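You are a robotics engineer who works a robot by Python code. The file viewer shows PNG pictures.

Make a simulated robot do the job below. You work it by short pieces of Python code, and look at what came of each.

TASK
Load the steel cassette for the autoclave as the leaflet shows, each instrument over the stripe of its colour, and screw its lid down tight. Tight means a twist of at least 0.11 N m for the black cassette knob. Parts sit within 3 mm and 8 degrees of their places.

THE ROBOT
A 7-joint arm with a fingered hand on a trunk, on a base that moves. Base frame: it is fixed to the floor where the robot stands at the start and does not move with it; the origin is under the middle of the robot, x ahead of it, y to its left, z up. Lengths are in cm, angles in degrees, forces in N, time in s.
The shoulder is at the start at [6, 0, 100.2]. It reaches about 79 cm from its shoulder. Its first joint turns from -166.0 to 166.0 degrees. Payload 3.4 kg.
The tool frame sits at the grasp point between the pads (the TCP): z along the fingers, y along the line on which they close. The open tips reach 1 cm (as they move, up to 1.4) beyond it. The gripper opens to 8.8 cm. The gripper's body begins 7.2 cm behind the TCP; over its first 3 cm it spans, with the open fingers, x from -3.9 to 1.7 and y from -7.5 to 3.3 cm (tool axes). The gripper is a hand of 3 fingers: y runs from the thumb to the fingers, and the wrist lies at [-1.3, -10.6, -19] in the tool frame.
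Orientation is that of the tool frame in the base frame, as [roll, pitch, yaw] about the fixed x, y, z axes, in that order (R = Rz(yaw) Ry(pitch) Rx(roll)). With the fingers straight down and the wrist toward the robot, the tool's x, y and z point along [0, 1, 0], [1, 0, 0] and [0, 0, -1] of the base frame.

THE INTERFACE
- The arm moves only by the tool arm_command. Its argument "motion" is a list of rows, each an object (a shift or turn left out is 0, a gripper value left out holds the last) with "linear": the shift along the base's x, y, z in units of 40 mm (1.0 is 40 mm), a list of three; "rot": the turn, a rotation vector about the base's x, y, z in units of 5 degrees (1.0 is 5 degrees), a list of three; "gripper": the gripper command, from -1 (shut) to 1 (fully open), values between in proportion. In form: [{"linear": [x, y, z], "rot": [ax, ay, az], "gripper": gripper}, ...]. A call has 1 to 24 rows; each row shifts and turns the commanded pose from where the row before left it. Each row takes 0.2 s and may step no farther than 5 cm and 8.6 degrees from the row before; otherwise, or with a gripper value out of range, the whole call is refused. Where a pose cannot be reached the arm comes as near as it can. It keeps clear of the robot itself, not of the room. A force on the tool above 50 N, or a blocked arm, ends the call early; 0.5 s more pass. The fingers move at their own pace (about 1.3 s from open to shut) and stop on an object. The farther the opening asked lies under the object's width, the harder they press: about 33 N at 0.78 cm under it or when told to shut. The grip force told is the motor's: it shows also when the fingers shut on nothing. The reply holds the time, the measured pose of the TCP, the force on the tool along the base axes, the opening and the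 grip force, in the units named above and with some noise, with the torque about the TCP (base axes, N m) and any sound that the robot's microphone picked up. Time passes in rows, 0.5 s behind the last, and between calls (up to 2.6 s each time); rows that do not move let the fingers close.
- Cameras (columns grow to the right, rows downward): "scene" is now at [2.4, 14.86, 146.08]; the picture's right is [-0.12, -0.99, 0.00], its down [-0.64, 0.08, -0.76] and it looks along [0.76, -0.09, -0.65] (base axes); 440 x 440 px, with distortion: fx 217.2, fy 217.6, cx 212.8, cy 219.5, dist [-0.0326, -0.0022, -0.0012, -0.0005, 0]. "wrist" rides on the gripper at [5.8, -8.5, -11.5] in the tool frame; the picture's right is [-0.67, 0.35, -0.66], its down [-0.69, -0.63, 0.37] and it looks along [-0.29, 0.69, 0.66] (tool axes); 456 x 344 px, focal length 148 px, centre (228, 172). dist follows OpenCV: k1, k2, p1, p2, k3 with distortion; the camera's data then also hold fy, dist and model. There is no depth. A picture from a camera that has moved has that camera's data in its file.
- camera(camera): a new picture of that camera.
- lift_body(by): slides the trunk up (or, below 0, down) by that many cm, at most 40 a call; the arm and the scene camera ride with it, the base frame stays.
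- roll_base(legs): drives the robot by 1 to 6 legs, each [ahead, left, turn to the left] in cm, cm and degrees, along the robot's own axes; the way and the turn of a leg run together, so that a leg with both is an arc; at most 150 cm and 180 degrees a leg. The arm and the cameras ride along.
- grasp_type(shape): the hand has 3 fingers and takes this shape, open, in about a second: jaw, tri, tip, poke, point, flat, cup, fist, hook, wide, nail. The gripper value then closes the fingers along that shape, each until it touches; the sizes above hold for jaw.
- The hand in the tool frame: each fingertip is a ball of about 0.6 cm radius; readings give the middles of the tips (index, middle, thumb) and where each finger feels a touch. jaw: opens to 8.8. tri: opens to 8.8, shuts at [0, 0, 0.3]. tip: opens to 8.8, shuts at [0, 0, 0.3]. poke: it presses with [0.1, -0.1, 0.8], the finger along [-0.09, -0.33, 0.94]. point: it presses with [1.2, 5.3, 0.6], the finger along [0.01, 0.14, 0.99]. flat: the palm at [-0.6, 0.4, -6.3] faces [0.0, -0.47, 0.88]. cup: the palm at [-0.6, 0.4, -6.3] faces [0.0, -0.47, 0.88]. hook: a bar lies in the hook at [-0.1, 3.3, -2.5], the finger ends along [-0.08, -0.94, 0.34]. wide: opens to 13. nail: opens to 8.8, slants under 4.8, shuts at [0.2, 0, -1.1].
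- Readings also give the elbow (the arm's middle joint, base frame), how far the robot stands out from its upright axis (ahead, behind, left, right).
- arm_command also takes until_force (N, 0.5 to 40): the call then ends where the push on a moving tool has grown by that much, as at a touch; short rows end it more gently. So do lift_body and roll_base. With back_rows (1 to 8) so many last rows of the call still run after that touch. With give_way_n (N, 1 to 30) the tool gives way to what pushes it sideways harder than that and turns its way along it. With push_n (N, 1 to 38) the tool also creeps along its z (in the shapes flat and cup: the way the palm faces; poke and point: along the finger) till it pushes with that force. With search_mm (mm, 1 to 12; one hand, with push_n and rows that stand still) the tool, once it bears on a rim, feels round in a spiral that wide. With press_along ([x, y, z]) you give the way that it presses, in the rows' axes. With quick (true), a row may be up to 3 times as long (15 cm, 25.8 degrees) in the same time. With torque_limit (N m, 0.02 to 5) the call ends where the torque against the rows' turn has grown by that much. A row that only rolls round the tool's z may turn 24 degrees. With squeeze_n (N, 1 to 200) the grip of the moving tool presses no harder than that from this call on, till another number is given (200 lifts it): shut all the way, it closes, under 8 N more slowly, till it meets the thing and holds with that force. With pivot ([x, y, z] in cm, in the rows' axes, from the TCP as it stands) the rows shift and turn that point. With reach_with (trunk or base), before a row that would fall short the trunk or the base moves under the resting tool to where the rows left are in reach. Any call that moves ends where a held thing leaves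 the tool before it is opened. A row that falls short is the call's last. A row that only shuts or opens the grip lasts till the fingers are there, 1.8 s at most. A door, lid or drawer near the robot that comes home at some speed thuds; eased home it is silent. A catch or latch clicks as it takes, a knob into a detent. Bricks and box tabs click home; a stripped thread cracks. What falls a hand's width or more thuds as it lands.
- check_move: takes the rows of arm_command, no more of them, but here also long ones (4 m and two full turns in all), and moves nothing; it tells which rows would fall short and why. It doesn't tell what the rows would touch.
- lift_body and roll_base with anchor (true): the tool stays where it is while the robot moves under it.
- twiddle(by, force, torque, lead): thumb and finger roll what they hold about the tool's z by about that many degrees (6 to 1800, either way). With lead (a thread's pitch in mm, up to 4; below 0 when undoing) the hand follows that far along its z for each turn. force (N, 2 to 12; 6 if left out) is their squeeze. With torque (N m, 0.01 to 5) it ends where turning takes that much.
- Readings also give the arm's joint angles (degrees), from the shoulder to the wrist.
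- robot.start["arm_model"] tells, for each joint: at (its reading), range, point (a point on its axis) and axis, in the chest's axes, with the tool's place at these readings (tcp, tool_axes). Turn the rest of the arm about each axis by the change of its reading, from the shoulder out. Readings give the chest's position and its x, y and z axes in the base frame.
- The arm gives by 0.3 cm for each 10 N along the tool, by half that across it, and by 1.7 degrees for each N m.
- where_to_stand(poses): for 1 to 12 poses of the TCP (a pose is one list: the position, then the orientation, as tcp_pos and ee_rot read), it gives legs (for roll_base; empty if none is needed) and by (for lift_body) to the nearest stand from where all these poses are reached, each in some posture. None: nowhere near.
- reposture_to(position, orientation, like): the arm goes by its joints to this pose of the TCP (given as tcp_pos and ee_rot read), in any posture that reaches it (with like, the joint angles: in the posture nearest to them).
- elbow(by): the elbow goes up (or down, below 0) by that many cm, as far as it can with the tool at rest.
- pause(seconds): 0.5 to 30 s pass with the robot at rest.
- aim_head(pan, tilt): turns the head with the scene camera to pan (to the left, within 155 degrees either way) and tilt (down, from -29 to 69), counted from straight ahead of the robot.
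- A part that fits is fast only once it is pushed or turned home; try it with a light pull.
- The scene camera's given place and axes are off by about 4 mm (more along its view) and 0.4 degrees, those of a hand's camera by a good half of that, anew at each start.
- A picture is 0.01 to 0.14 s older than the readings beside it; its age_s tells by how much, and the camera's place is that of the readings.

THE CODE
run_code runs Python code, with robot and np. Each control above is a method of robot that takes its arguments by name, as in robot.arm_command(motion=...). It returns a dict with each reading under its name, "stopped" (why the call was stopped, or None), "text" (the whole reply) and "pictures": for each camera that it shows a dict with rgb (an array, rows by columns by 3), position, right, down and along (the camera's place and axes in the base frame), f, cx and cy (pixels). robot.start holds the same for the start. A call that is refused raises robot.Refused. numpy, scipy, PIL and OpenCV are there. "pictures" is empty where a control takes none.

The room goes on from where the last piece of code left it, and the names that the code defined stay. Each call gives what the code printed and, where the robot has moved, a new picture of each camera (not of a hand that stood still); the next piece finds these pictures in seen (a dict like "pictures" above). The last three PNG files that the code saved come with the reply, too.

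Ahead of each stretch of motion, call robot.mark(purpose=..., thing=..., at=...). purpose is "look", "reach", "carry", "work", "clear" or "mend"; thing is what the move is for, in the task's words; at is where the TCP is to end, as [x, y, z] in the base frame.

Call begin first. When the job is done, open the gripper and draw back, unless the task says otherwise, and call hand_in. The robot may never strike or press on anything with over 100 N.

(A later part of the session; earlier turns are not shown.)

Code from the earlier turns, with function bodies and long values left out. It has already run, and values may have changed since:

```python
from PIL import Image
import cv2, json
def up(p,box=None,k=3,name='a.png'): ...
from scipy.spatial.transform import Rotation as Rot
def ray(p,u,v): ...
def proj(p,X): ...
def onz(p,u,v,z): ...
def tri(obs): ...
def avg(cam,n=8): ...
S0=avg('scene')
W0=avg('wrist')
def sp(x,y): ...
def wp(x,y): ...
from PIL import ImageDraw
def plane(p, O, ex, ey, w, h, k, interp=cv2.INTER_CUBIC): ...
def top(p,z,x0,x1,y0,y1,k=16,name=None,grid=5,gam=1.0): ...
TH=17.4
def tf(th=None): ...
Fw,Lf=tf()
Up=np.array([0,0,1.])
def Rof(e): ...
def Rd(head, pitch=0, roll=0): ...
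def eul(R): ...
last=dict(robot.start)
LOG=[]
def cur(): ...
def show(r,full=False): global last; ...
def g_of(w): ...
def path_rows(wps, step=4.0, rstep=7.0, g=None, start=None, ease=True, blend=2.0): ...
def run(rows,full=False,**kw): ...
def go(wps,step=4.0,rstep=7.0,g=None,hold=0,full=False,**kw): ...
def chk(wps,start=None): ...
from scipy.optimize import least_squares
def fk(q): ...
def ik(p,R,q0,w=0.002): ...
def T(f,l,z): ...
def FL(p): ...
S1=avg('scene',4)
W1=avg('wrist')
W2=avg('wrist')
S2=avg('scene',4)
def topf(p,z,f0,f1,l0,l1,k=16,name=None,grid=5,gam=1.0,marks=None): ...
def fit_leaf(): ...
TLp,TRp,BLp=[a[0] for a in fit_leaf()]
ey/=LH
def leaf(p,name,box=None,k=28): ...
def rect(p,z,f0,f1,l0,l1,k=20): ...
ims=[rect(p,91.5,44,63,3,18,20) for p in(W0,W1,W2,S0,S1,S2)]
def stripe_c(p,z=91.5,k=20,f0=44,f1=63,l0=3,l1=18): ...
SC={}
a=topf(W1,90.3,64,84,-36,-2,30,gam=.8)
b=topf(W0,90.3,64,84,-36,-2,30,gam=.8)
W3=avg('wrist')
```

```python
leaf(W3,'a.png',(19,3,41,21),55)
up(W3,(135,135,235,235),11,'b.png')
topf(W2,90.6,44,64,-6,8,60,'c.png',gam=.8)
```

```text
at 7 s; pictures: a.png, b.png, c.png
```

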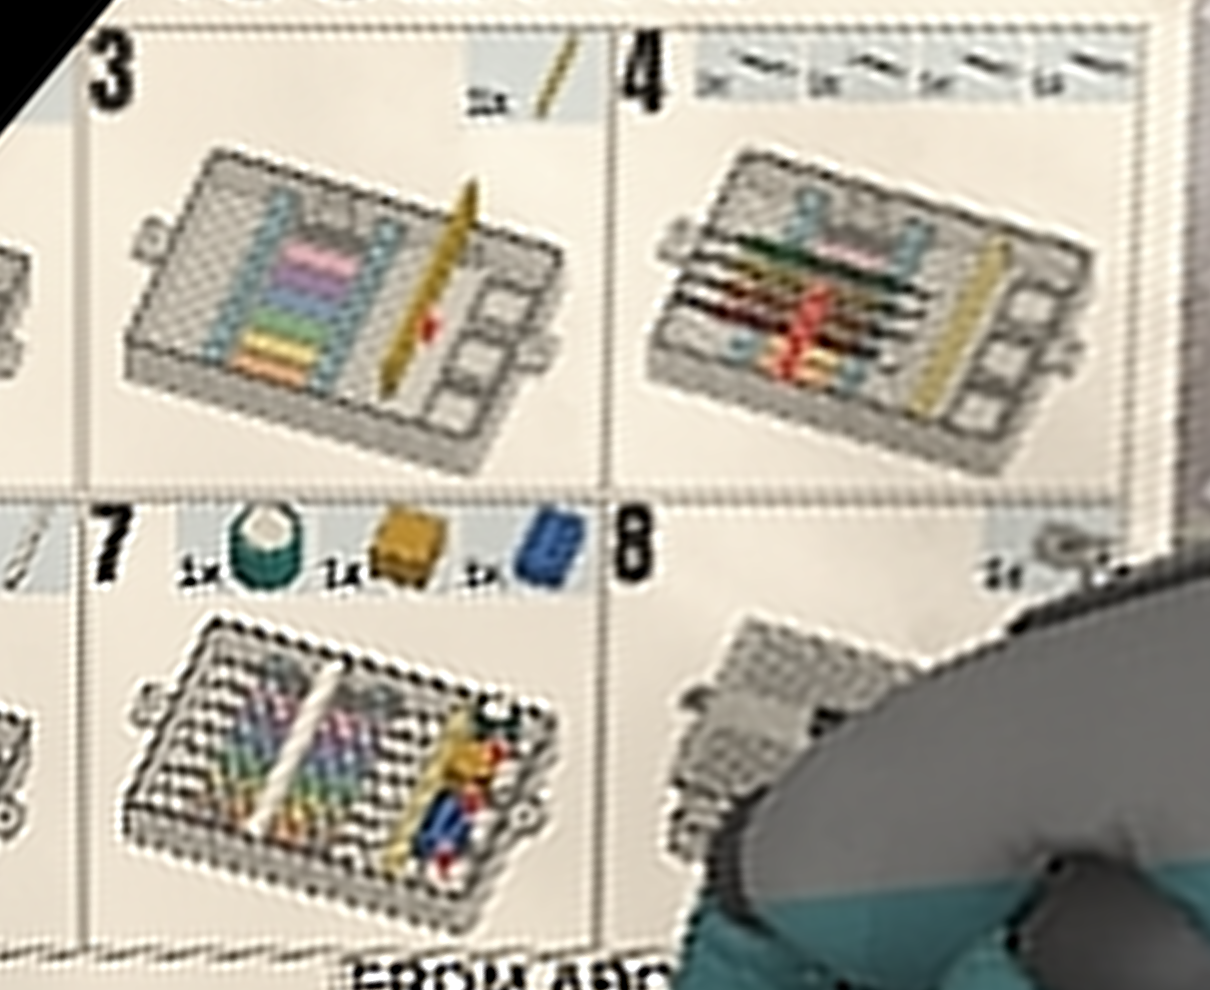

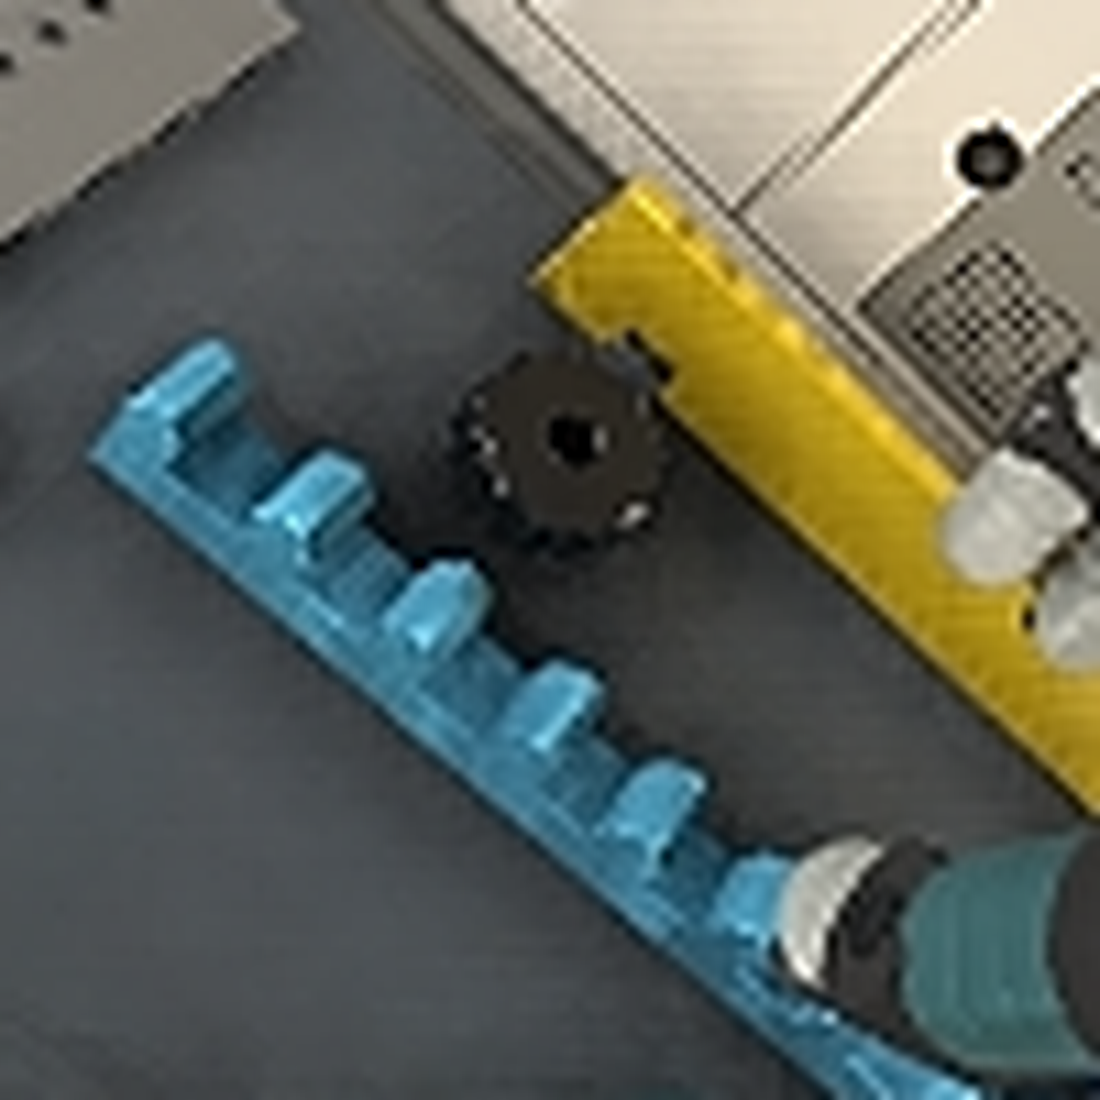

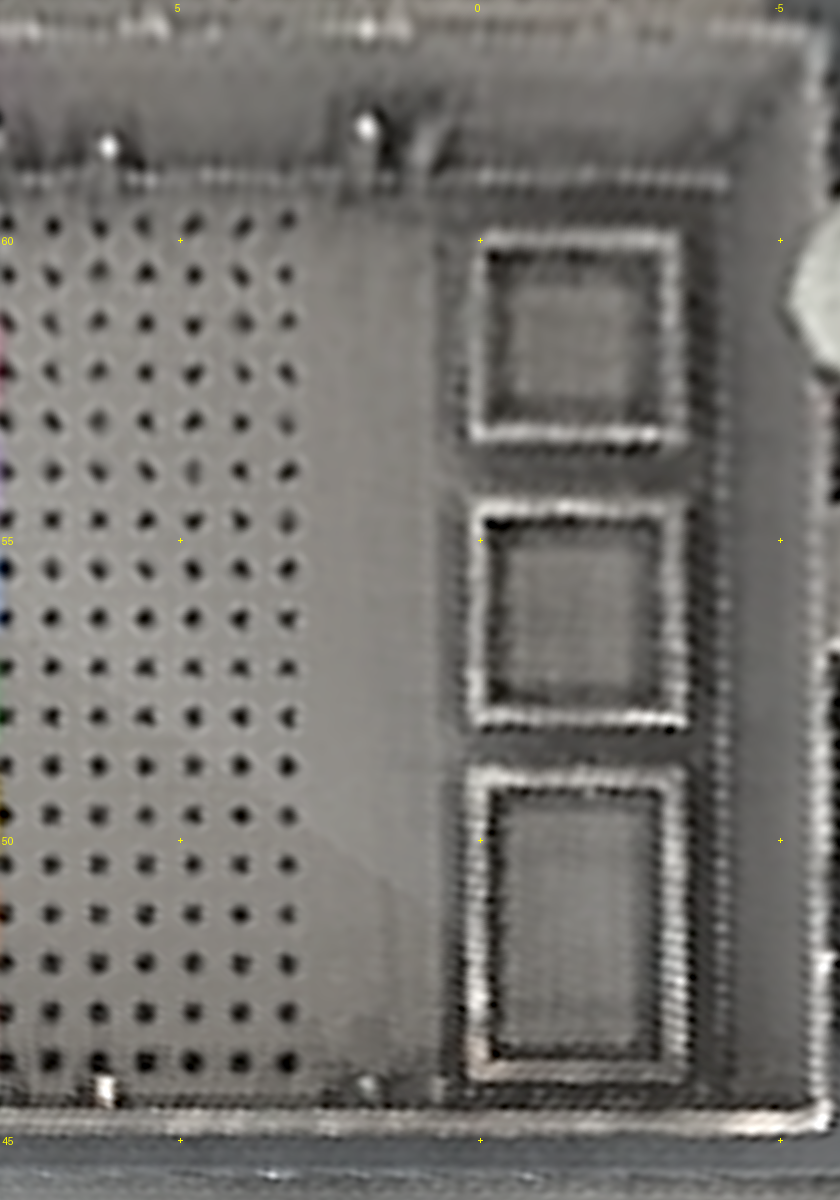

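```python
print(np.std([q['position'] for q in W3['all']],0),np.std([q['along'] for q in W3['all']],0))
def camR(p):
    M=np.stack([p['right'],p['down'],p['along']],1);u,s,vt=np.linalg.svd(M);return u@vt
# nominal mount in the tool frame
MS=[]
for r in LOG:
    if r.get('pictures') and 'wrist' in r['pictures']:
        p=r['pictures']['wrist'];R=Rof(r['ee_rot']).as_matrix()
        MS.append((R.T@(p['position']-np.array(r['tcp_pos'])),R.T@camR(p)));print(MS[-1][0].round(2),MS[-1][1].T.round(3).tolist())
p=robot.start['pictures']['wrist'];R=Rof(robot.start['ee_rot']).as_matrix();print((R.T@(p['position']-np.array(robot.start['tcp_pos']))).round(2),(R.T@camR(p)).T.round(3).tolist())
CAL={'w':np.zeros(6),'s':np.zeros(6)}
def cal(p,C=None):
    C=C or CAL;x=C['s' if 'dist' in p else 'w']
    R=camR(p);q=dict(p);q['position']=np.array(p['position'])+R@x[:3]
    R2=R@Rot.from_rotvec(np.radians(x[3:6])).as_matrix()
    q['right'],q['down'],q['along']=R2[:,0],R2[:,1],R2[:,2];return q
# hand mask in the wrist picture (generous)
HM=np.zeros((344,456),np.uint8)
cv2.fillPoly(HM,[np.array([(186,258),(186,232),(200,205),(214,172),(236,146),(270,138),(315,146),(360,172),(400,150),(456,145),(456,344),(345,344),(328,270),(295,215),(255,240),(205,262)])],1)
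VIEWS=dict(W0=W0,W1=W1,W2=W2,W3=W3,S0=S0,S1=S1)
def patch(p,X,ex,ey,h,k):
    return plane(p,X-ex*h-ey*h,ex,ey,2*h,2*h,k)
def res_of(p,X,ex,ey):
    a=proj(p,[X,X+ex*.1,X+ey*.1]);return np.linalg.svd(np.stack([a[1]-a[0],a[2]-a[0]]))[1][-1]*10
def vis(p,X,ex,ey,h):
    c=np.array([X+ex*a*h+ey*b*h for a in(-1,0,1) for b in(-1,0,1)])
    if ((c-p['position'])@p['along']).min()<1:return False
    uv=proj(p,c);H_,W_=p['rgb'].shape[:2]
    if uv.min()<2 or uv[:,0].max()>W_-3 or uv[:,1].max()>H_-3:return False
    return 'dist' in p or not HM[uv[:,1].astype(int),uv[:,0].astype(int)].any()
def match(X,ex,ey,h,views,sr=1.0,k=12,thr=.8):
    vs={n:cal(p) for n,p in views.items()};vs={n:p for n,p in vs.items() if vis(p,X,ex,ey,h+.3)}
    if len(vs)<2:return None
    rs={n:res_of(p,X,ex,ey) for n,p in vs.items()};ref=max(rs,key=rs.get)
    ob={ref:proj(vs[ref],X)[0]}
    t0=patch(vs[ref],X,ex,ey,h,k).astype(np.float32)
    for n,p in vs.items():
        if n==ref:continue
        sg=.6*k/rs[n]
        t=cv2.GaussianBlur(patch(vs[ref],X,ex,ey,h+sr,k).astype(np.float32),(0,0),sg*(1.3 if 'dist' in p else 1));m=int(round(sr*k));t=t[m:-m,m:-m]
        I=cv2.GaussianBlur(patch(p,X,ex,ey,h+sr,k).astype(np.float32),(0,0),sg*.8)
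        c=cv2.matchTemplate(I,t,cv2.TM_CCOEFF_NORMED);y,x=np.unravel_index(c.argmax(),c.shape)
        if c.max()<thr or min(x,y)==0 or x==c.shape[1]-1 or y==c.shape[0]-1:continue
        hx=c[y,x-1]-2*c[y,x]+c[y,x+1];hy=c[y-1,x]-2*c[y,x]+c[y+1,x]
        if min(-hx,-hy)<0.12*max(-hx,-hy):continue
        dx=x-.5*(c[y,x+1]-c[y,x-1])/hx-m;dy=y-.5*(c[y+1,x]-c[y-1,x])/hy-m
        ob[n]=proj(p,X+ex*dx/k+ey*dy/k)[0]
    return ob if len(ob)>1 else None
LP=[TLp-Lf*x+ey*y for x in np.arange(3,40,3.5) for y in np.arange(2.5,25,3.5)]
TP=[T(f,l,90.5) for f,l in[(78.6,18.6),(78.6,-5),(70.6,-6),(70.6,19.6),(48.8,13.2),(48.8,8.2),(52.5,13.2),(52.5,8.2),(56,13.2),(56,8.2),(58.3,10.7),(57,-1.5),(51.6,-1.5),(78.6,21.8)]]
OBS=[]
for X in LP:
    o=match(X,-Lf,ey,2.5,VIEWS,1.5)
    if o:OBS.append([X,o,'L'])
for X in TP:
    o=match(X,-Lf,-Fw,1.5 ,VIEWS,1.0,thr=.7)
    if o:OBS.append([X,o,'T']);print(FL(X),list(o))
print(len(OBS),sum(len(o[1]) for o in OBS))
from scipy.sparse import lil_matrix
def BA(OBS,views,pn=(0.03,0.05),verbose=True):
    vn=list(views);nv=len(vn);n=len(OBS)
    idx={v:[i for i,o in enumerate(OBS) if v in o[1]] for v in vn}
    uv={v:np.array([OBS[i][1][v] for i in idx[v]]) for v in vn}
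    def un(x):return {'w':x[:6],'s':x[6:12]},x[12:12+6*nv].reshape(nv,6),x[12+6*nv:].reshape(n,3)
    def f(x,rep=False):
        C,D,X=un(x);out=[x[:3]/.15,x[3:6]/.2,x[6:9]/.35,x[9:12]/.35,(D[:,:3]/pn[0]).ravel(),(D[:,3:]/pn[1]).ravel()]
        for j,v in enumerate(vn):
            if not idx[v]:continue
            key='s' if 'dist' in views[v] else 'w'
            p=cal(views[v],{key:C[key]+D[j]});e=proj(p,X[idx[v]])-uv[v]
            if rep:print(v,len(e),np.median(np.abs(e),0).round(2),D[j].round(2))
            e=e.ravel()/.25;out.append(np.sign(e)*np.sqrt(2*np.log1p(e*e/2)))
        return np.concatenate(out)
    x0=np.concatenate([CAL['w'],CAL['s'],np.zeros(6*nv),np.array([o[0] for o in OBS]).ravel()])
    r=least_squares(f,x0,max_nfev=40);C,D,X=un(r.x)
    if verbose:
        f(r.x,True);cov=np.linalg.inv(r.jac.T@r.jac+1e-9*np.eye(len(r.x)));sd=np.sqrt(np.diag(cov))
        print('w',C['w'].round(3),sd[:6].round(2));print('s',C['s'].round(3),sd[6:12].round(2))
    return C,X
C,X=BA(OBS,VIEWS)
for o,x in zip(OBS,X):
    if o[2]=='T':print(FL(x).round(2))
```

```text
[0.00000000e+00 0.00000000e+00 1.42108547e-14] [1.11022302e-16 0.00000000e+00 0.00000000e+00]
[  6.1   -8.64 -11.59] [[-0.67, 0.348, -0.656], [-0.685, -0.631, 0.364], [-0.287, 0.693, 0.661]]
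[78.6 18.6 90.5] ['W1', 'W0', 'W2', 'S0', 'S1']
[78.6 -5.  90.5] ['W3', 'W0', 'W1', 'S0', 'S1']
[70.6 -6.  90.5] ['W3', 'W0', 'W1', 'S0', 'S1']
[70.6 19.6 90.5] ['W2', 'W0', 'S0']
[48.8 13.2 90.5] ['W2', 'S0', 'S1']
[48.8  8.2 90.5] ['W2', 'W0', 'S0', 'S1']
[52.5 13.2 90.5] ['W2', 'W0', 'S0', 'S1']
[52.5  8.2 90.5] ['W2', 'W0', 'S0', 'S1']
[56.  13.2 90.5] ['W2', 'W0', 'S0', 'S1']
[56.   8.2 90.5] ['W2', 'W0', 'S0', 'S1']
[57.  -1.5 90.5] ['W1', 'W0']
86 371
W0 69 [0.03 0.02] [-0.01 -0.    0.01  0.01  0.02 -0.03]
W1 51 [0.02 0.03] [ 0.01 -0.01  0.    0.01 -0.01  0.04]
W2 53 [0.02 0.03] [-0.01  0.01 -0.02 -0.03 -0.01  0.03]
W3 30 [0.04 0.06] [ 0.01 -0.    0.01  0.    0.01 -0.02]
S0 84 [0.04 0.03] [ 0. -0.  0.  0.  0.  0.]
S1 84 [0.03 0.03] [-0.   -0.   -0.   -0.01 -0.01  0.  ]
w [-0.067 -0.026  0.016 -0.081  0.119  0.274] [0.14 0.13 0.14 0.08 0.09 0.09]
s [-0.277 -0.05  -0.33  -0.137 -0.243  0.153] [0.17 0.23 0.15 0.15 0.11 0.12]
[79.73 19.12 89.93]
[78.8  -5.08 90.12]
[70.88 -5.88 89.86]
[71.38 19.95 89.79]
[48.9  13.35 90.24]
[48.87  8.3  90.19]
[52.67 13.35 90.12]
[52.62  8.3  90.15]
[56.19 13.33 90.15]
[56.17  8.28 90.12]
[57.2  -1.53 90.62]
at 7 s; pictures: none, as the robot has not moved
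```

```python
CAL=C
for o,x in zip(OBS,X):o[0]=x
def tips_w(r=None):
    r=r or last;R=Rof(r['ee_rot']);return R.apply(np.array(r['fingertips']))+np.array(r['tcp_pos'])
def overlay(p,box,k,name,pts=(),circ=(),lines=(),gam=1):
    im=Image.fromarray((255*(p['rgb']/255.)**gam).astype(np.uint8)).crop(box);im=im.resize((int(im.width*k),int(im.height*k)),Image.BICUBIC);d=ImageDraw.Draw(im)
    def P(X):return (proj(p,X)+.5-np.array(box[:2]))*k
    for X in pts:
        u,v=P(X)[0];d.line([u-4,v,u+4,v],fill=(255,0,0));d.line([u,v-4,u,v+4],fill=(255,0,0))
    for X,r in circ:
        a=X-p['position'];a/=np.linalg.norm(a);e1=np.cross(a,[0,0,1.]);e1/=np.linalg.norm(e1);e2=np.cross(a,e1)
        t=np.linspace(0,2*np.pi,40);d.line([tuple(q) for q in P(X+r*(np.outer(np.cos(t),e1)+np.outer(np.sin(t),e2)))],fill=(255,0,0))
    for L in lines:d.line([tuple(q) for q in P(np.array(L))],fill=(255,0,0))
    im.save(name)
overlay(cal(W3),(185,150,275,245),11,'a.png',circ=[(t,.6) for t in tips_w()])
topf(cal(W3),89.8,66,80,-26,-5,55,'b.png',grid=1,gam=.8)
Xl=np.array([FL(o[0]) for o in OBS if o[2]=='L']);print(np.linalg.lstsq(np.c_[Xl[:,1:],np.ones(len(Xl))],Xl[:,0],rcond=None))
def vface(p,O,ex,w,z0,z1,k=55,name=None,gam=.8):
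    im=plane(p,np.array([O[0],O[1],z1]),ex,-Up,w,z1-z0,k);im=Image.fromarray((255*(im/255.)**gam).astype(np.uint8));d=ImageDraw.Draw(im)
    for z in np.arange(np.ceil(z0),z1):
        d.text((2,(z1-z)*k-5),'%g'%z,fill=(255,255,0))
        for x in range(int(w)+1):d.line([x*k-3,(z1-z)*k,x*k+3,(z1-z)*k],fill=(255,255,0));d.line([x*k,(z1-z)*k-3,x*k,(z1-z)*k+3],fill=(255,255,0))
    if name:im.save(name)
    return im
a=vface(cal(W3),T(72.15,-6,0),-Lf,20,89,93);b=vface(cal(W1),T(72.15,-6,0),-Lf,20,89,93);c=vface(cal(W3),T(78,-31.9,0),-Fw,20,89,93);d=vface(cal(W2),T(78,-31.9,0),-Fw,20,89,93)
Image.fromarray(np.vstack([a,b,c,d])).save('c.png')
```

```text
(array([3.31617351e-03, 5.75444448e-01, 3.06006106e+01]), array([0.60249325]), np.int32(3), array([9.06421422e+02, 9.63288487e+01, 5.08024873e-01]))
at 7 s; pictures: a.png, b.png, c.png
```

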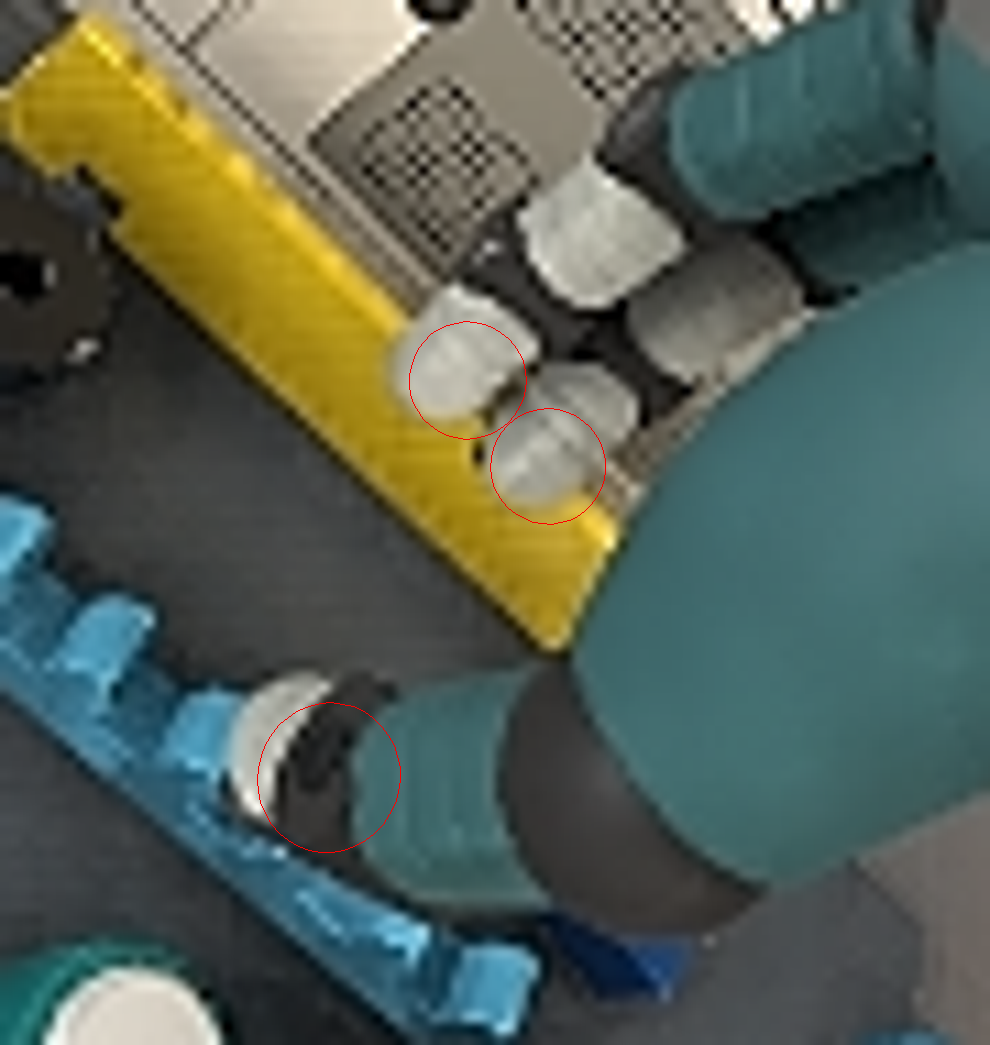

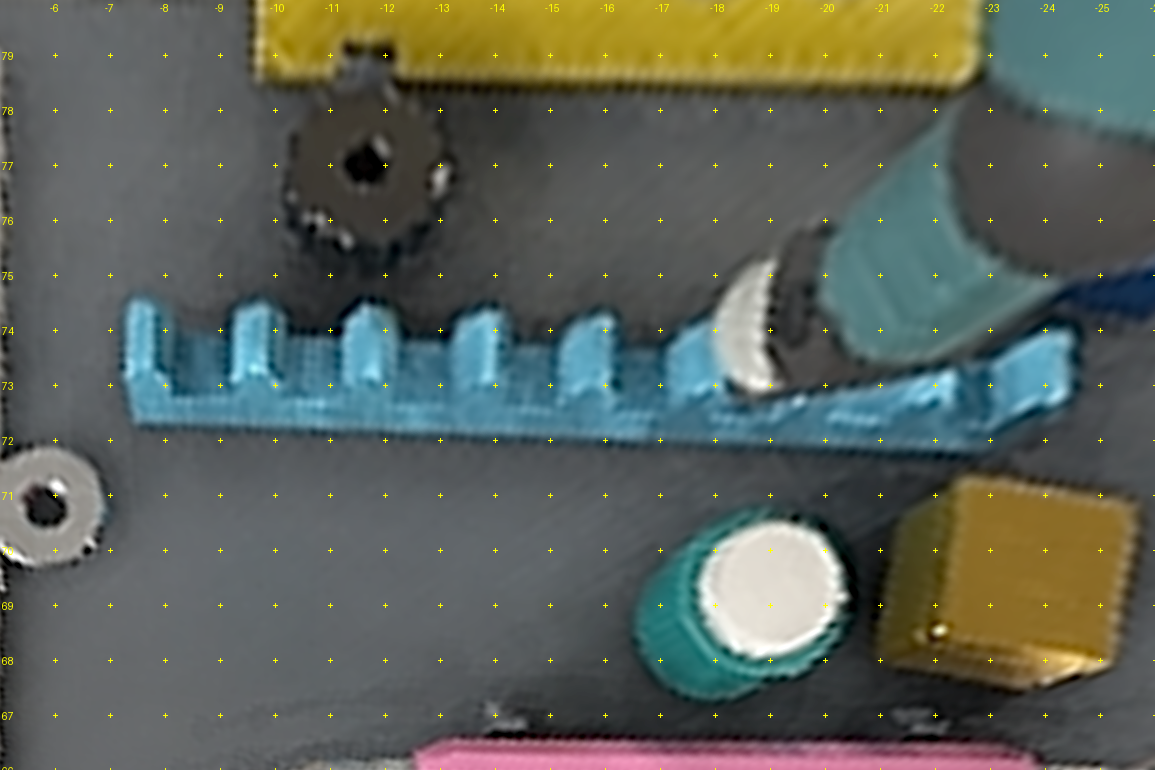

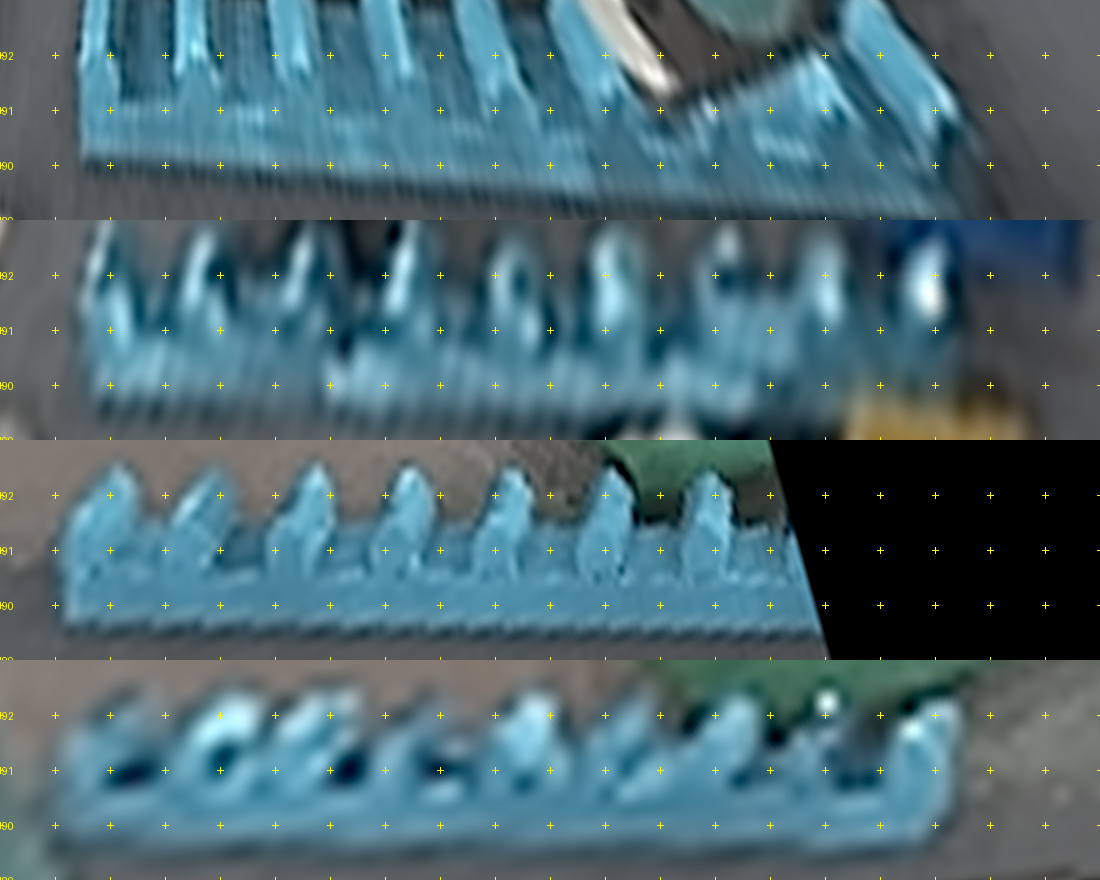

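```python
robot.mark(purpose='reach',thing='blue rack',at=list(T(72.66,-15.2,90.8).round(1)))
go([(T(72.66,-15.25,95),Rd(TH-1.9)),(T(72.66,-15.25,91.5),None)],step=2.5,g=g_of(2.7))
print(FL(last['tcp_pos']))
W4=avg('wrist',4)
overlay(cal(W4),(150,120,300,290),6.5,'a.png',circ=[(t,.6) for t in tips_w()])
topf(cal(W4),89.8,66,80,-26,-5,55,'b.png',grid=1,gam=.8)
```

```text
t 8.9 stop None p [74.15, 7.23, 91.71] r [179.7, 0.1, 105.3] F [0.9, -0.3, 0.1] T [0.0, 0.01, 0.05] w 2.63 gf 0.2 
   tips [[0.5, 1.97, 0.34], [-0.95, 1.93, 0.37], [0.0, -2.04, 0.3]] q [15.2, 37.2, 32.6, 80.7, -25.8, 31.0, 8.1] {"joints allow a turn about the tool's z of": [90.0, -60.0]}
[ 72.91898529 -15.27471717  91.71      ]
at 9 s; pictures: scene, wrist, a.png, b.png
```

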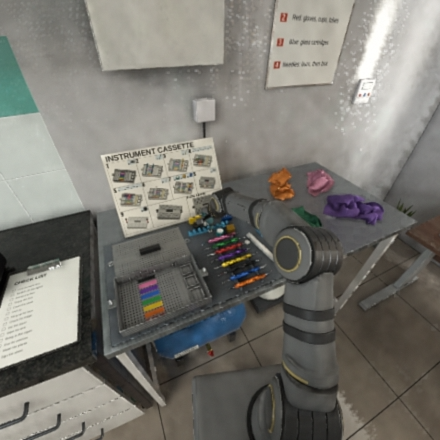

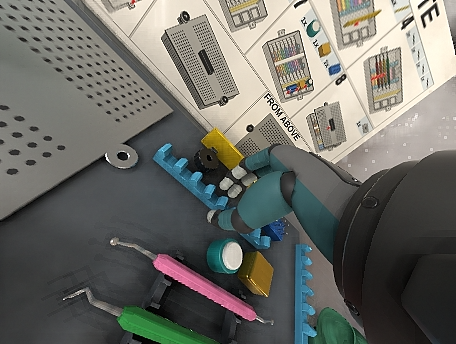

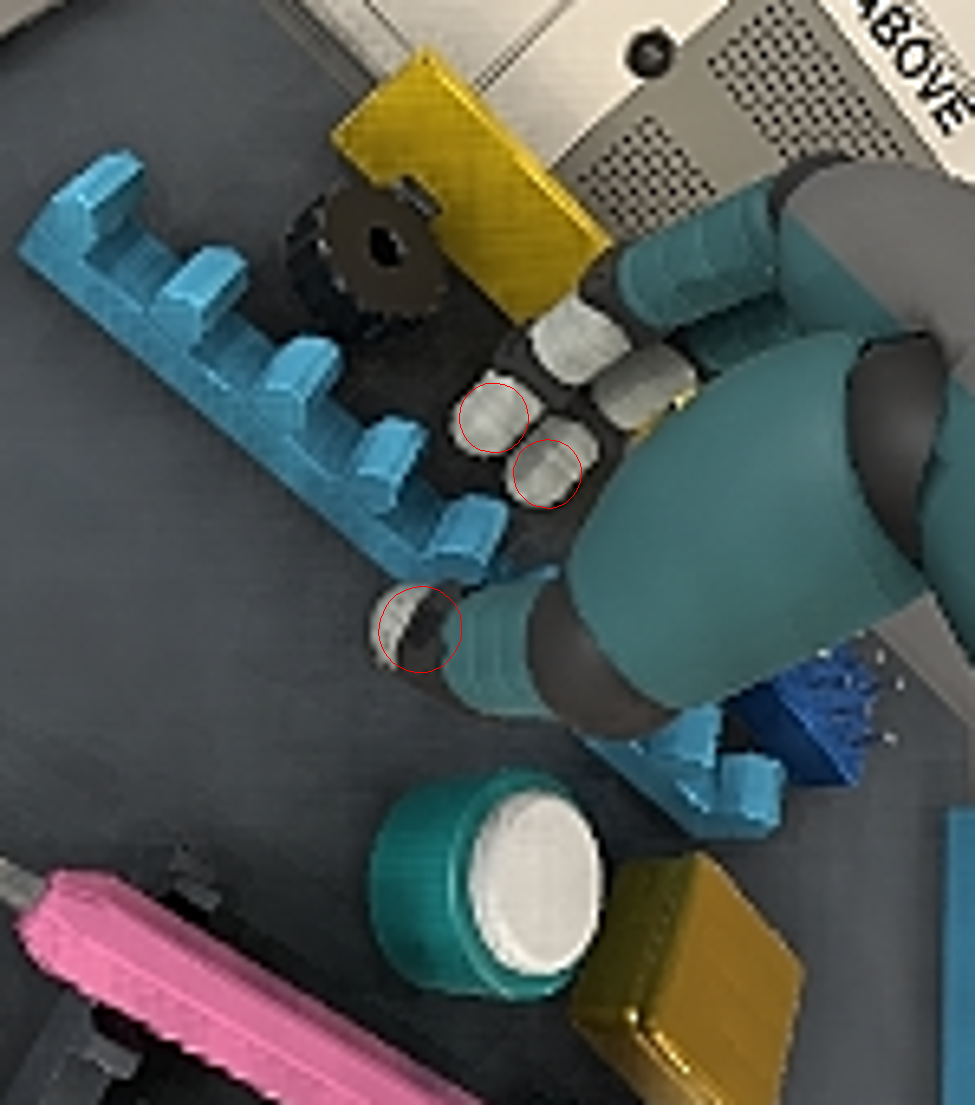

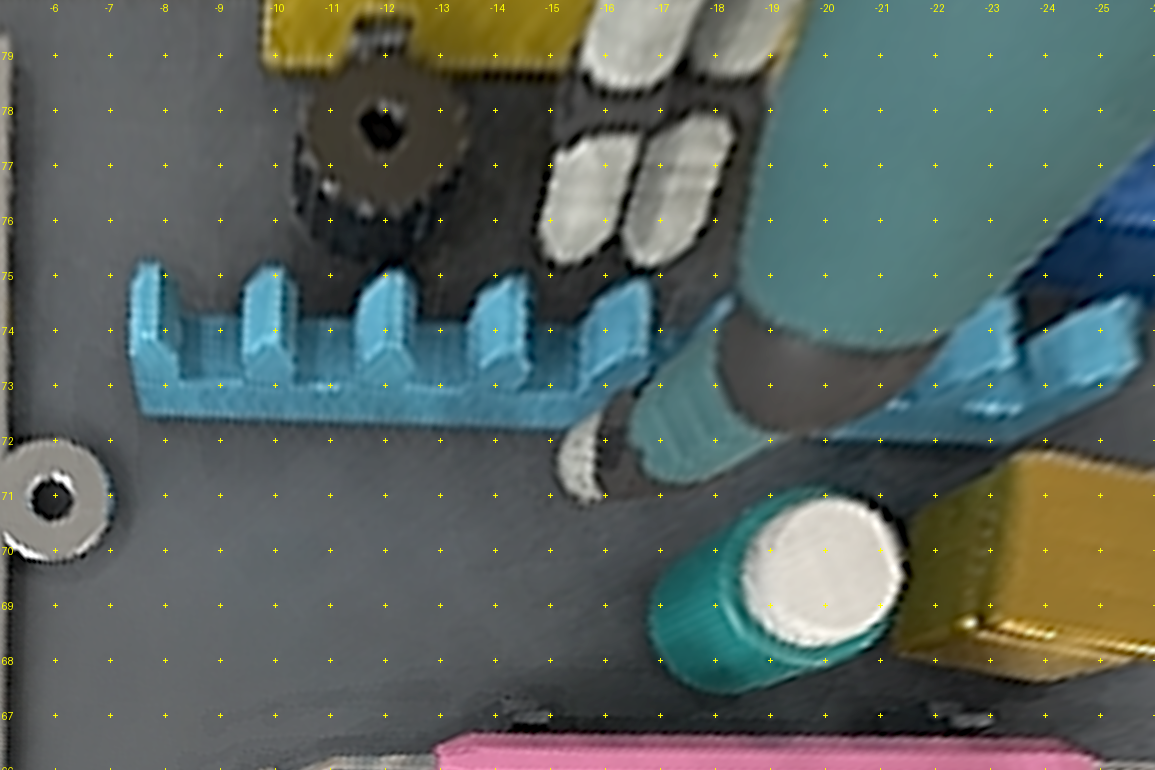

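```python
for r,p in [(robot.start,W0),(LOG[0],W1),(LOG[1],W2),(LOG[2],W3),(LOG[3],W4)]:
    R=Rof(r['ee_rot']).as_matrix();print((R.T@(p['position']-np.array(r['tcp_pos']))).round(2),Rot.from_matrix(R.T@camR(p)).as_euler('xyz',degrees=True).round(2))
    ch=np.array(r['chest axes']).T;a,b,_=fk(np.array(r['joint angles']));a=ch@a+r['chest position'];b=ch@b
    print('    fk-tcp',(a-r['tcp_pos']).round(2),np.degrees(Rot.from_matrix(b@R.T).as_rotvec()).round(2),'cam in fk',(b.T@(p['position']-a)).round(2))
q=robot.camera(camera='wrist');print({k:v for k,v in q.items() if k not in('pictures','text')})
leaf(cal(W4),'a.png',(19,3,41,21),55)
VIEWS['W4']=W4
def rematch(views,pts):
    out=[]
    for X,kind in pts:
        o=match(X,-Lf,ey,2.2,views,1.0) if kind=='L' else match(X,-Lf,-Fw,1.3,views,.8,thr=.7)
        if o:out.append([X,o,kind])
    return out
PTS=[(o[0],o[2]) for o in OBS]+[(T(f,l,89.9),'T') for f,l in[(62.6,-5),(77,-3),(73,-3),(68.5,-3),(64,-3)]]
OBS=rematch(VIEWS,PTS);print(len(OBS))
C,X=BA(OBS,VIEWS,pn=(0.08,0.12))
for o,x in zip(OBS,X):
    if o[2]=='T':print(FL(x).round(2),list(o[1]))
```

```text
[  6.1   -8.64 -11.59] [ 28.84  40.97 152.52]
    fk-tcp [-0.01  0.03  0.13] [-0.03  0.09 -0.03] cam in fk [  6.06  -8.65 -11.44]
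[  5.94  -8.59 -11.43] [ 28.96  40.99 152.5 ]
    fk-tcp [ 0.09 -0.07 -0.  ] [ 0.07  0.08 -0.03] cam in fk [  6.02  -8.7  -11.41]
[  6.03  -8.49 -11.64] [ 28.73  40.94 152.48]
    fk-tcp [0.03 0.04 0.12] [ 0.02  0.17 -0.1 ] cam in fk [  5.99  -8.58 -11.49]
[  6.07  -8.52 -11.4 ] [ 29.02  40.93 152.61]
    fk-tcp [ 0.16  0.08 -0.  ] [ 0.04 -0.04 -0.04] cam in fk [  6.05  -8.68 -11.41]
[  5.96  -8.67 -11.4 ] [ 28.89  40.96 152.46]
    fk-tcp [-0.07  0.02 -0.22] [ 0.1   0.14 -0.03] cam in fk [  5.94  -8.63 -11.58]
{'stopped': None, 'taken': ''}
90
W0 72 [0.02 0.03] [-0.   -0.    0.01  0.01  0.06 -0.01]
W1 62 [0.03 0.03] [ 0.03 -0.05  0.04  0.02  0.    0.09]
W2 55 [0.03 0.03] [-0.01  0.03 -0.03 -0.07  0.02  0.04]
W3 37 [0.03 0.03] [ 0.07  0.02 -0.01  0.03  0.03 -0.07]
S0 83 [0.03 0.04] [-0.    0.01 -0.01  0.   -0.   -0.  ]
S1 86 [0.06 0.05] [-0.01 -0.01 -0.01 -0.   -0.02  0.01]
W4 24 [0.03 0.02] [-0.09  0.01 -0.    0.01 -0.04  0.01]
w [-0.031 -0.014  0.029 -0.     0.197  0.164] [0.14 0.14 0.14 0.12 0.12 0.14]
s [-0.221  0.02  -0.318 -0.012 -0.234  0.055] [0.19 0.24 0.17 0.18 0.15 0.17]
[79.92 19.13 89.95] ['W1', 'W0', 'W2', 'S0', 'S1']
[78.55 -5.12 90.29] ['W4', 'W0', 'W1', 'W3', 'S0', 'S1']
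[70.79 -5.89 89.97] ['W4', 'W0', 'W1', 'W3', 'S0', 'S1']
[71.26 19.81 89.91] ['W2', 'W0']
[48.88 13.24 90.33] ['W2', 'S0', 'S1']
[48.87  8.21 90.18] ['W2', 'W0', 'S0', 'S1']
[52.68 13.27 90.07] ['W2', 'W0', 'S0', 'S1']
[52.64  8.23 90.11] ['W2', 'W0', 'S0', 'S1']
[56.21 13.26 90.1 ] ['W2', 'W0', 'S0', 'S1']
[56.19  8.2  90.09] ['W2', 'W0', 'S0', 'S1']
[57.55 -1.45 90.29] ['W1', 'W0']
[62.7  -5.09 89.99] ['W1', 'W0']
[76.69 -3.11 90.16] ['W4', 'W0', 'W1', 'W3', 'S1']
[72.82 -3.09 90.09] ['W4', 'W0', 'W1', 'W3', 'S1']
[68.47 -3.2  90.18] ['W3', 'W0', 'W1', 'S1']
[63.93 -3.18 90.32] ['W1', 'S1']
at 9 s; pictures: a.png
```

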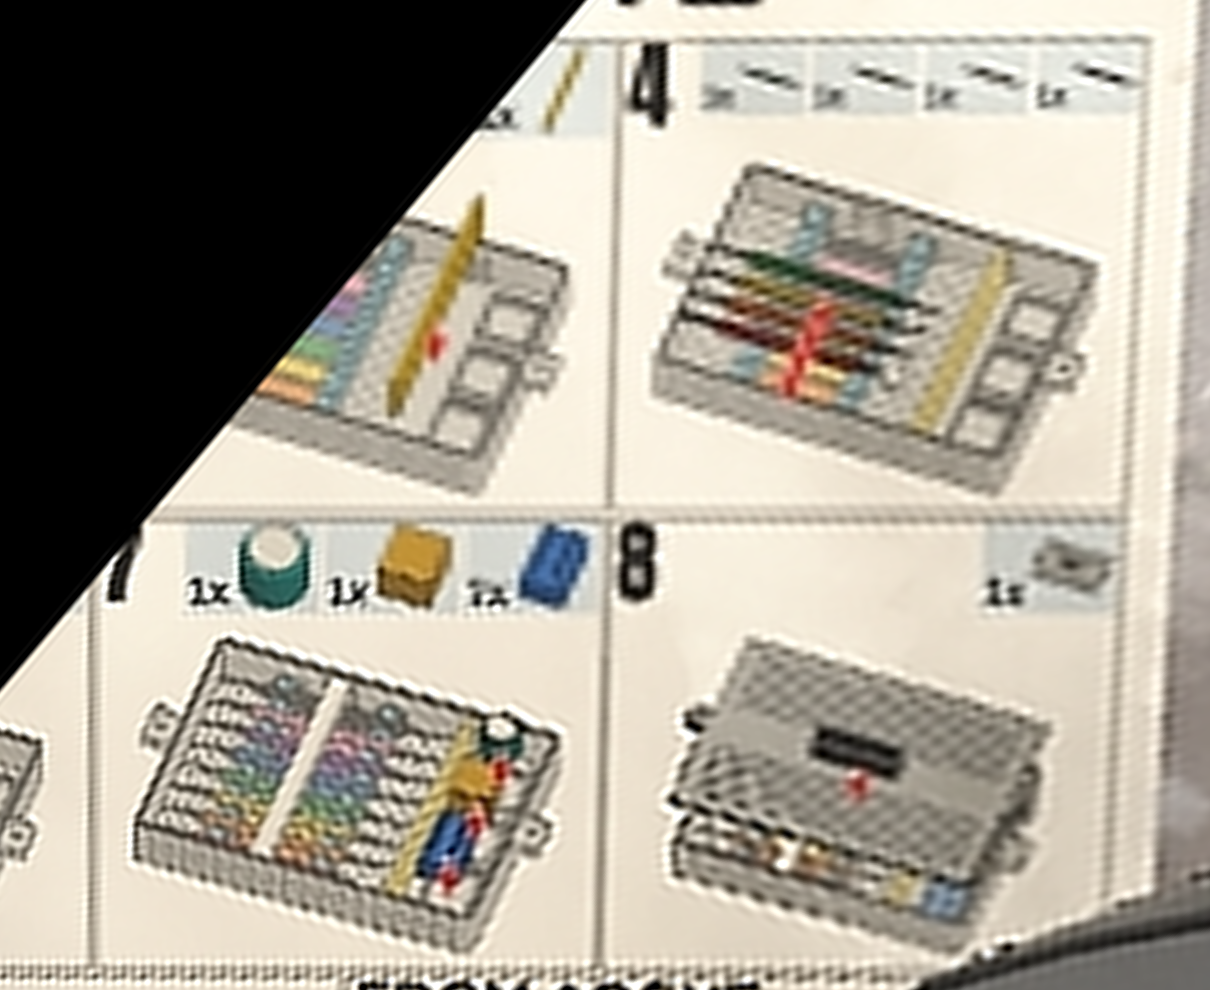

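```python
MNT=np.array([6.02,-8.6,-11.48]);MR=Rot.from_euler('xyz',[28.89,40.96,152.51],degrees=True)
def fused(r=None,p=None):
    r=r or last;R=Rof(r['ee_rot']);ch=np.array(r['chest axes']).T;a,b,_=fk(np.array(r['joint angles']));a=ch@a+r['chest position'];b=Rot.from_matrix(ch@b)
    ps=[np.array(r['tcp_pos']),a];Rs=[R,b]
    if p is not None:
        Rc=Rot.from_matrix(camR(p))*MR.inv();Rs.append(Rc)
    Rm=Rot.concatenate(Rs).mean()
    if p is not None: ps+= [p['position']-Rm.apply(MNT)]*2
    return np.mean(ps,0),Rm
CMD=list(fused(last,W4));print(FL(CMD[0]),eul(CMD[1]))
def cur():return CMD[0].copy(),CMD[1]
def run(rows,full=False,**kw):
    for i in range(0,len(rows),24):
        r=show(robot.arm_command(motion=rows[i:i+24],**kw),full)
        for w in rows[i:i+24]:
            CMD[0]=CMD[0]+4*np.array(w.get('linear',[0,0,0]));CMD[1]=Rot.from_rotvec(np.radians(5*np.array(w.get('rot',[0,0,0]),float)))*CMD[1]
        p,R=fused();e=p-CMD[0];er=np.degrees((R*CMD[1].inv()).as_rotvec())
        if r['stopped'] or any(k in kw for k in('push_n','give_way_n')) or np.linalg.norm(e)>.6:
            CMD[0]=p
            if np.linalg.norm(er)>.8:CMD[1]=R
        else:
            CMD[0]=CMD[0]+.25*e
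        print('   FL',FL(p).round(2),'err',FL(e).round(2),FL(er).round(2))
        if r['stopped']:break
    return r
def lin(df=0,dl=0,dz=0,**k):return dict(linear=[float(v) for v in T(df,dl,dz)/4],**k)
r=run([lin(dz=-.2)]*6,until_force=2.5,full=True)
```

```text
[ 72.86287208 -15.2900419   91.60883054] [179.74, 0.05, 105.31]
t: 10.7
tcp_pos: [73.95, 7.28, 90.68]
ee_rot: [179.8, 0.1, 105.3]
wrist_force: [0.2, -0.7, 1.8]
torque: [0.0, 0.01, 0.01]
width: 2.8
gripper_force: 0.1
shape: jaw
fingertips: [[0.5, 1.97, 0.34], [-0.98, 2.01, 0.28], [-0.14, -2.05, 0.19]]
touch: [-, -, [0.2, -2.32, 1.06]]
joint angles: [14.8, 37.5, 31.9, 81.5, -26.2, 29.8, 8.5]
elbow: [35.29, -5.7, 119.47]
joints allow a turn about the tool's z of: [90.0, -60.0]
trunk travel left (down, up): [-47.5, 11.5]
robot x, y, heading: [11.8, -3.1, 0.0]
stands out: [67.8, 26.6, 26.6, 26.6]
chest position: [11.52, -2.83, 100.08]
chest axes: [[1.0, 0.0, 0.0001], [0.0, 1.0, -0.0005], [-0.0001, 0.0005, 1.0]]
head pan, tilt: [-6.7, 40.4]
stopped in row 6: the force on the tool changed by as much as was asked; the commanded pose now lies on the row's line, as far along as the tool got
   FL [ 72.77 -15.2   90.71] err [-0.1   0.09  0.3 ] [-0.05  0.07 -0.  ]
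at 11 s; pictures: scene, wrist
```

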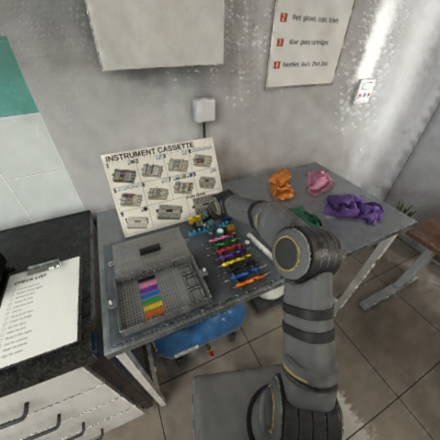

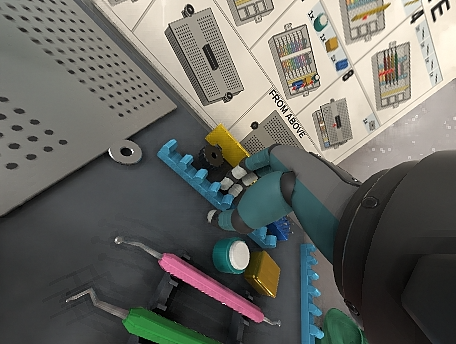

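```python
robot.mark(purpose='reach',thing='blue rack',at=list(T(72.8,-15.2,90.9).round(1)))
r=run([lin(dz=.17,df=.04),dict(gripper=-1)],squeeze_n=14,full=True)
W5=avg('wrist',4)
overlay(cal(W5),(150,120,300,290),6.5,'a.png',circ=[(t,.6) for t in tips_w()])
```

```text
t: 12.8
tcp_pos: [73.85, 7.41, 90.91]
ee_rot: [179.7, 0.1, 105.3]
wrist_force: [-0.2, 0.9, 0.2]
torque: [0.01, 0.0, -0.01]
width: 0.84
gripper_force: 14.1
shape: jaw
fingertips: [[0.48, 1.0, 0.32], [-1.04, 0.98, 0.29], [-0.03, -1.07, 0.2]]
touch: [[0.48, 0.61, 0.23], [-1.05, 0.59, 0.3], [0.02, -0.61, 0.19]]
joint angles: [14.9, 37.4, 32.0, 81.5, -26.0, 29.9, 8.4]
elbow: [35.29, -5.7, 119.47]
joints allow a turn about the tool's z of: [90.0, -60.0]
trunk travel left (down, up): [-47.5, 11.5]
robot x, y, heading: [11.8, -3.1, 0.0]
stands out: [67.0, 26.6, 26.6, 26.6]
chest position: [11.53, -2.82, 100.09]
chest axes: [[1.0, 0.0, 0.0], [0.0, 1.0, -0.0006], [0.0, 0.0006, 1.0]]
head pan, tilt: [-6.7, 40.4]
   FL [ 72.73 -15.11  90.87] err [-0.07  0.09 -0.  ] [ 0.    0.02 -0.02]
at 13 s; pictures: scene, wrist, a.png
```

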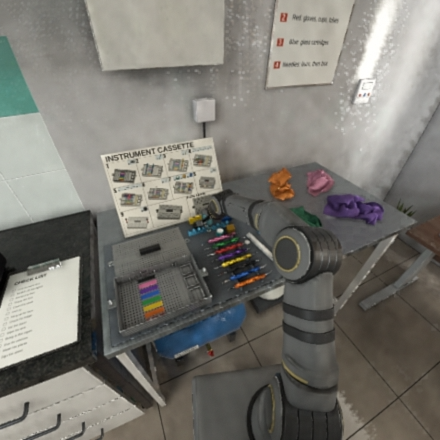

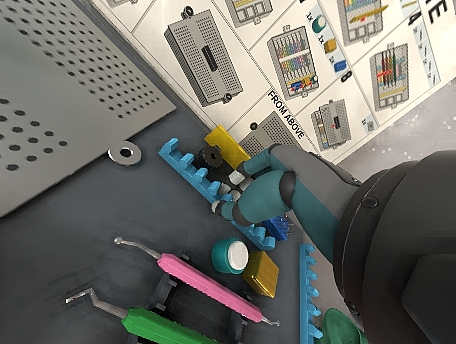

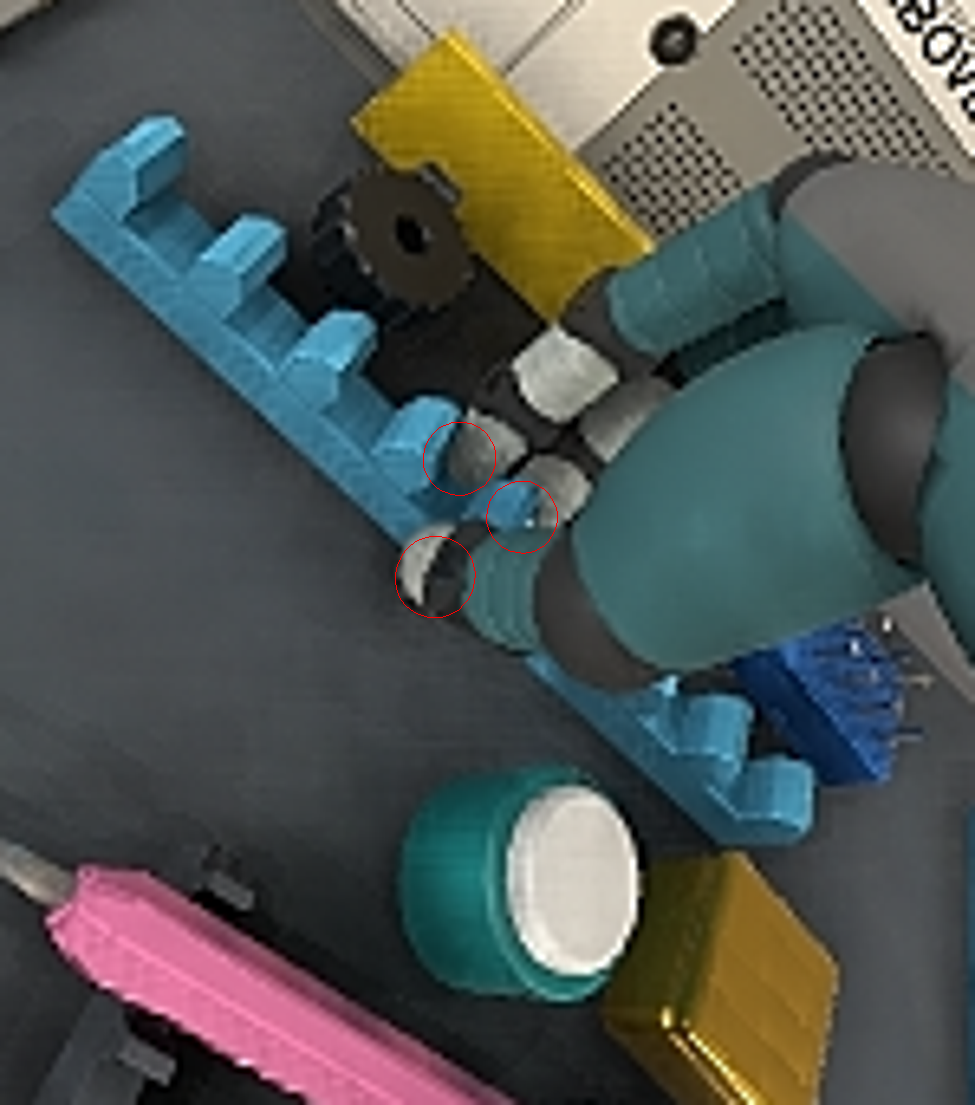

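```python
CAL=C
ZM=89.75;ZF=90.1
topf(cal(W2),ZF,43,66,-7,23,40,'a.png',grid=1,gam=.75)
a=topf(cal(W2),91.3,59,64,0,18,65,grid=1,gam=.7);b=topf(cal(W2),91.3,44,48,0,18,65,grid=1,gam=.7)
c=vface(cal(W2),T(61.3,18,0),-Lf,18,89.5,94.5,65,gam=.7)
Image.fromarray(np.vstack([a,b,c])).save('b.png')
print({k:np.round(v,2).tolist() for k,v in stripe_c(cal(W2),ZF).items()})
# rim corners
def cw(p,x,y,k):return (cal(p),x/k-.5,y/k-.5)
for n,ob in dict(BL=[cw(W2,301,286,2.6),cw(W0,113,152,4)],BR=[cw(W2,561,514,2.6),cw(W0,550,440,4)],FR=[cw(W2,432,767,2.6),cw(W0,418,588,4)]).items():
    X_,e=tri(ob);print(n,FL(X_).round(2),e)
```

```text
{'orange': [48.81, 10.76, 7.27], 'yellow': [50.71, 10.74, 7.37], 'green': [52.61, 10.71, 7.14], 'blue': [54.51, 10.69, 7.05], 'purple': [56.42, 10.66, 6.98], 'pink': [58.32, 10.68, 7.47]}
BL [61.49 19.13 93.34] [0.11, 0.11]
BR [62.39 -4.31 92.24] [0.36, 0.36]
FR [45.19 -4.28 93.35] [0.06, 0.06]
at 13 s; pictures: a.png, b.png
```

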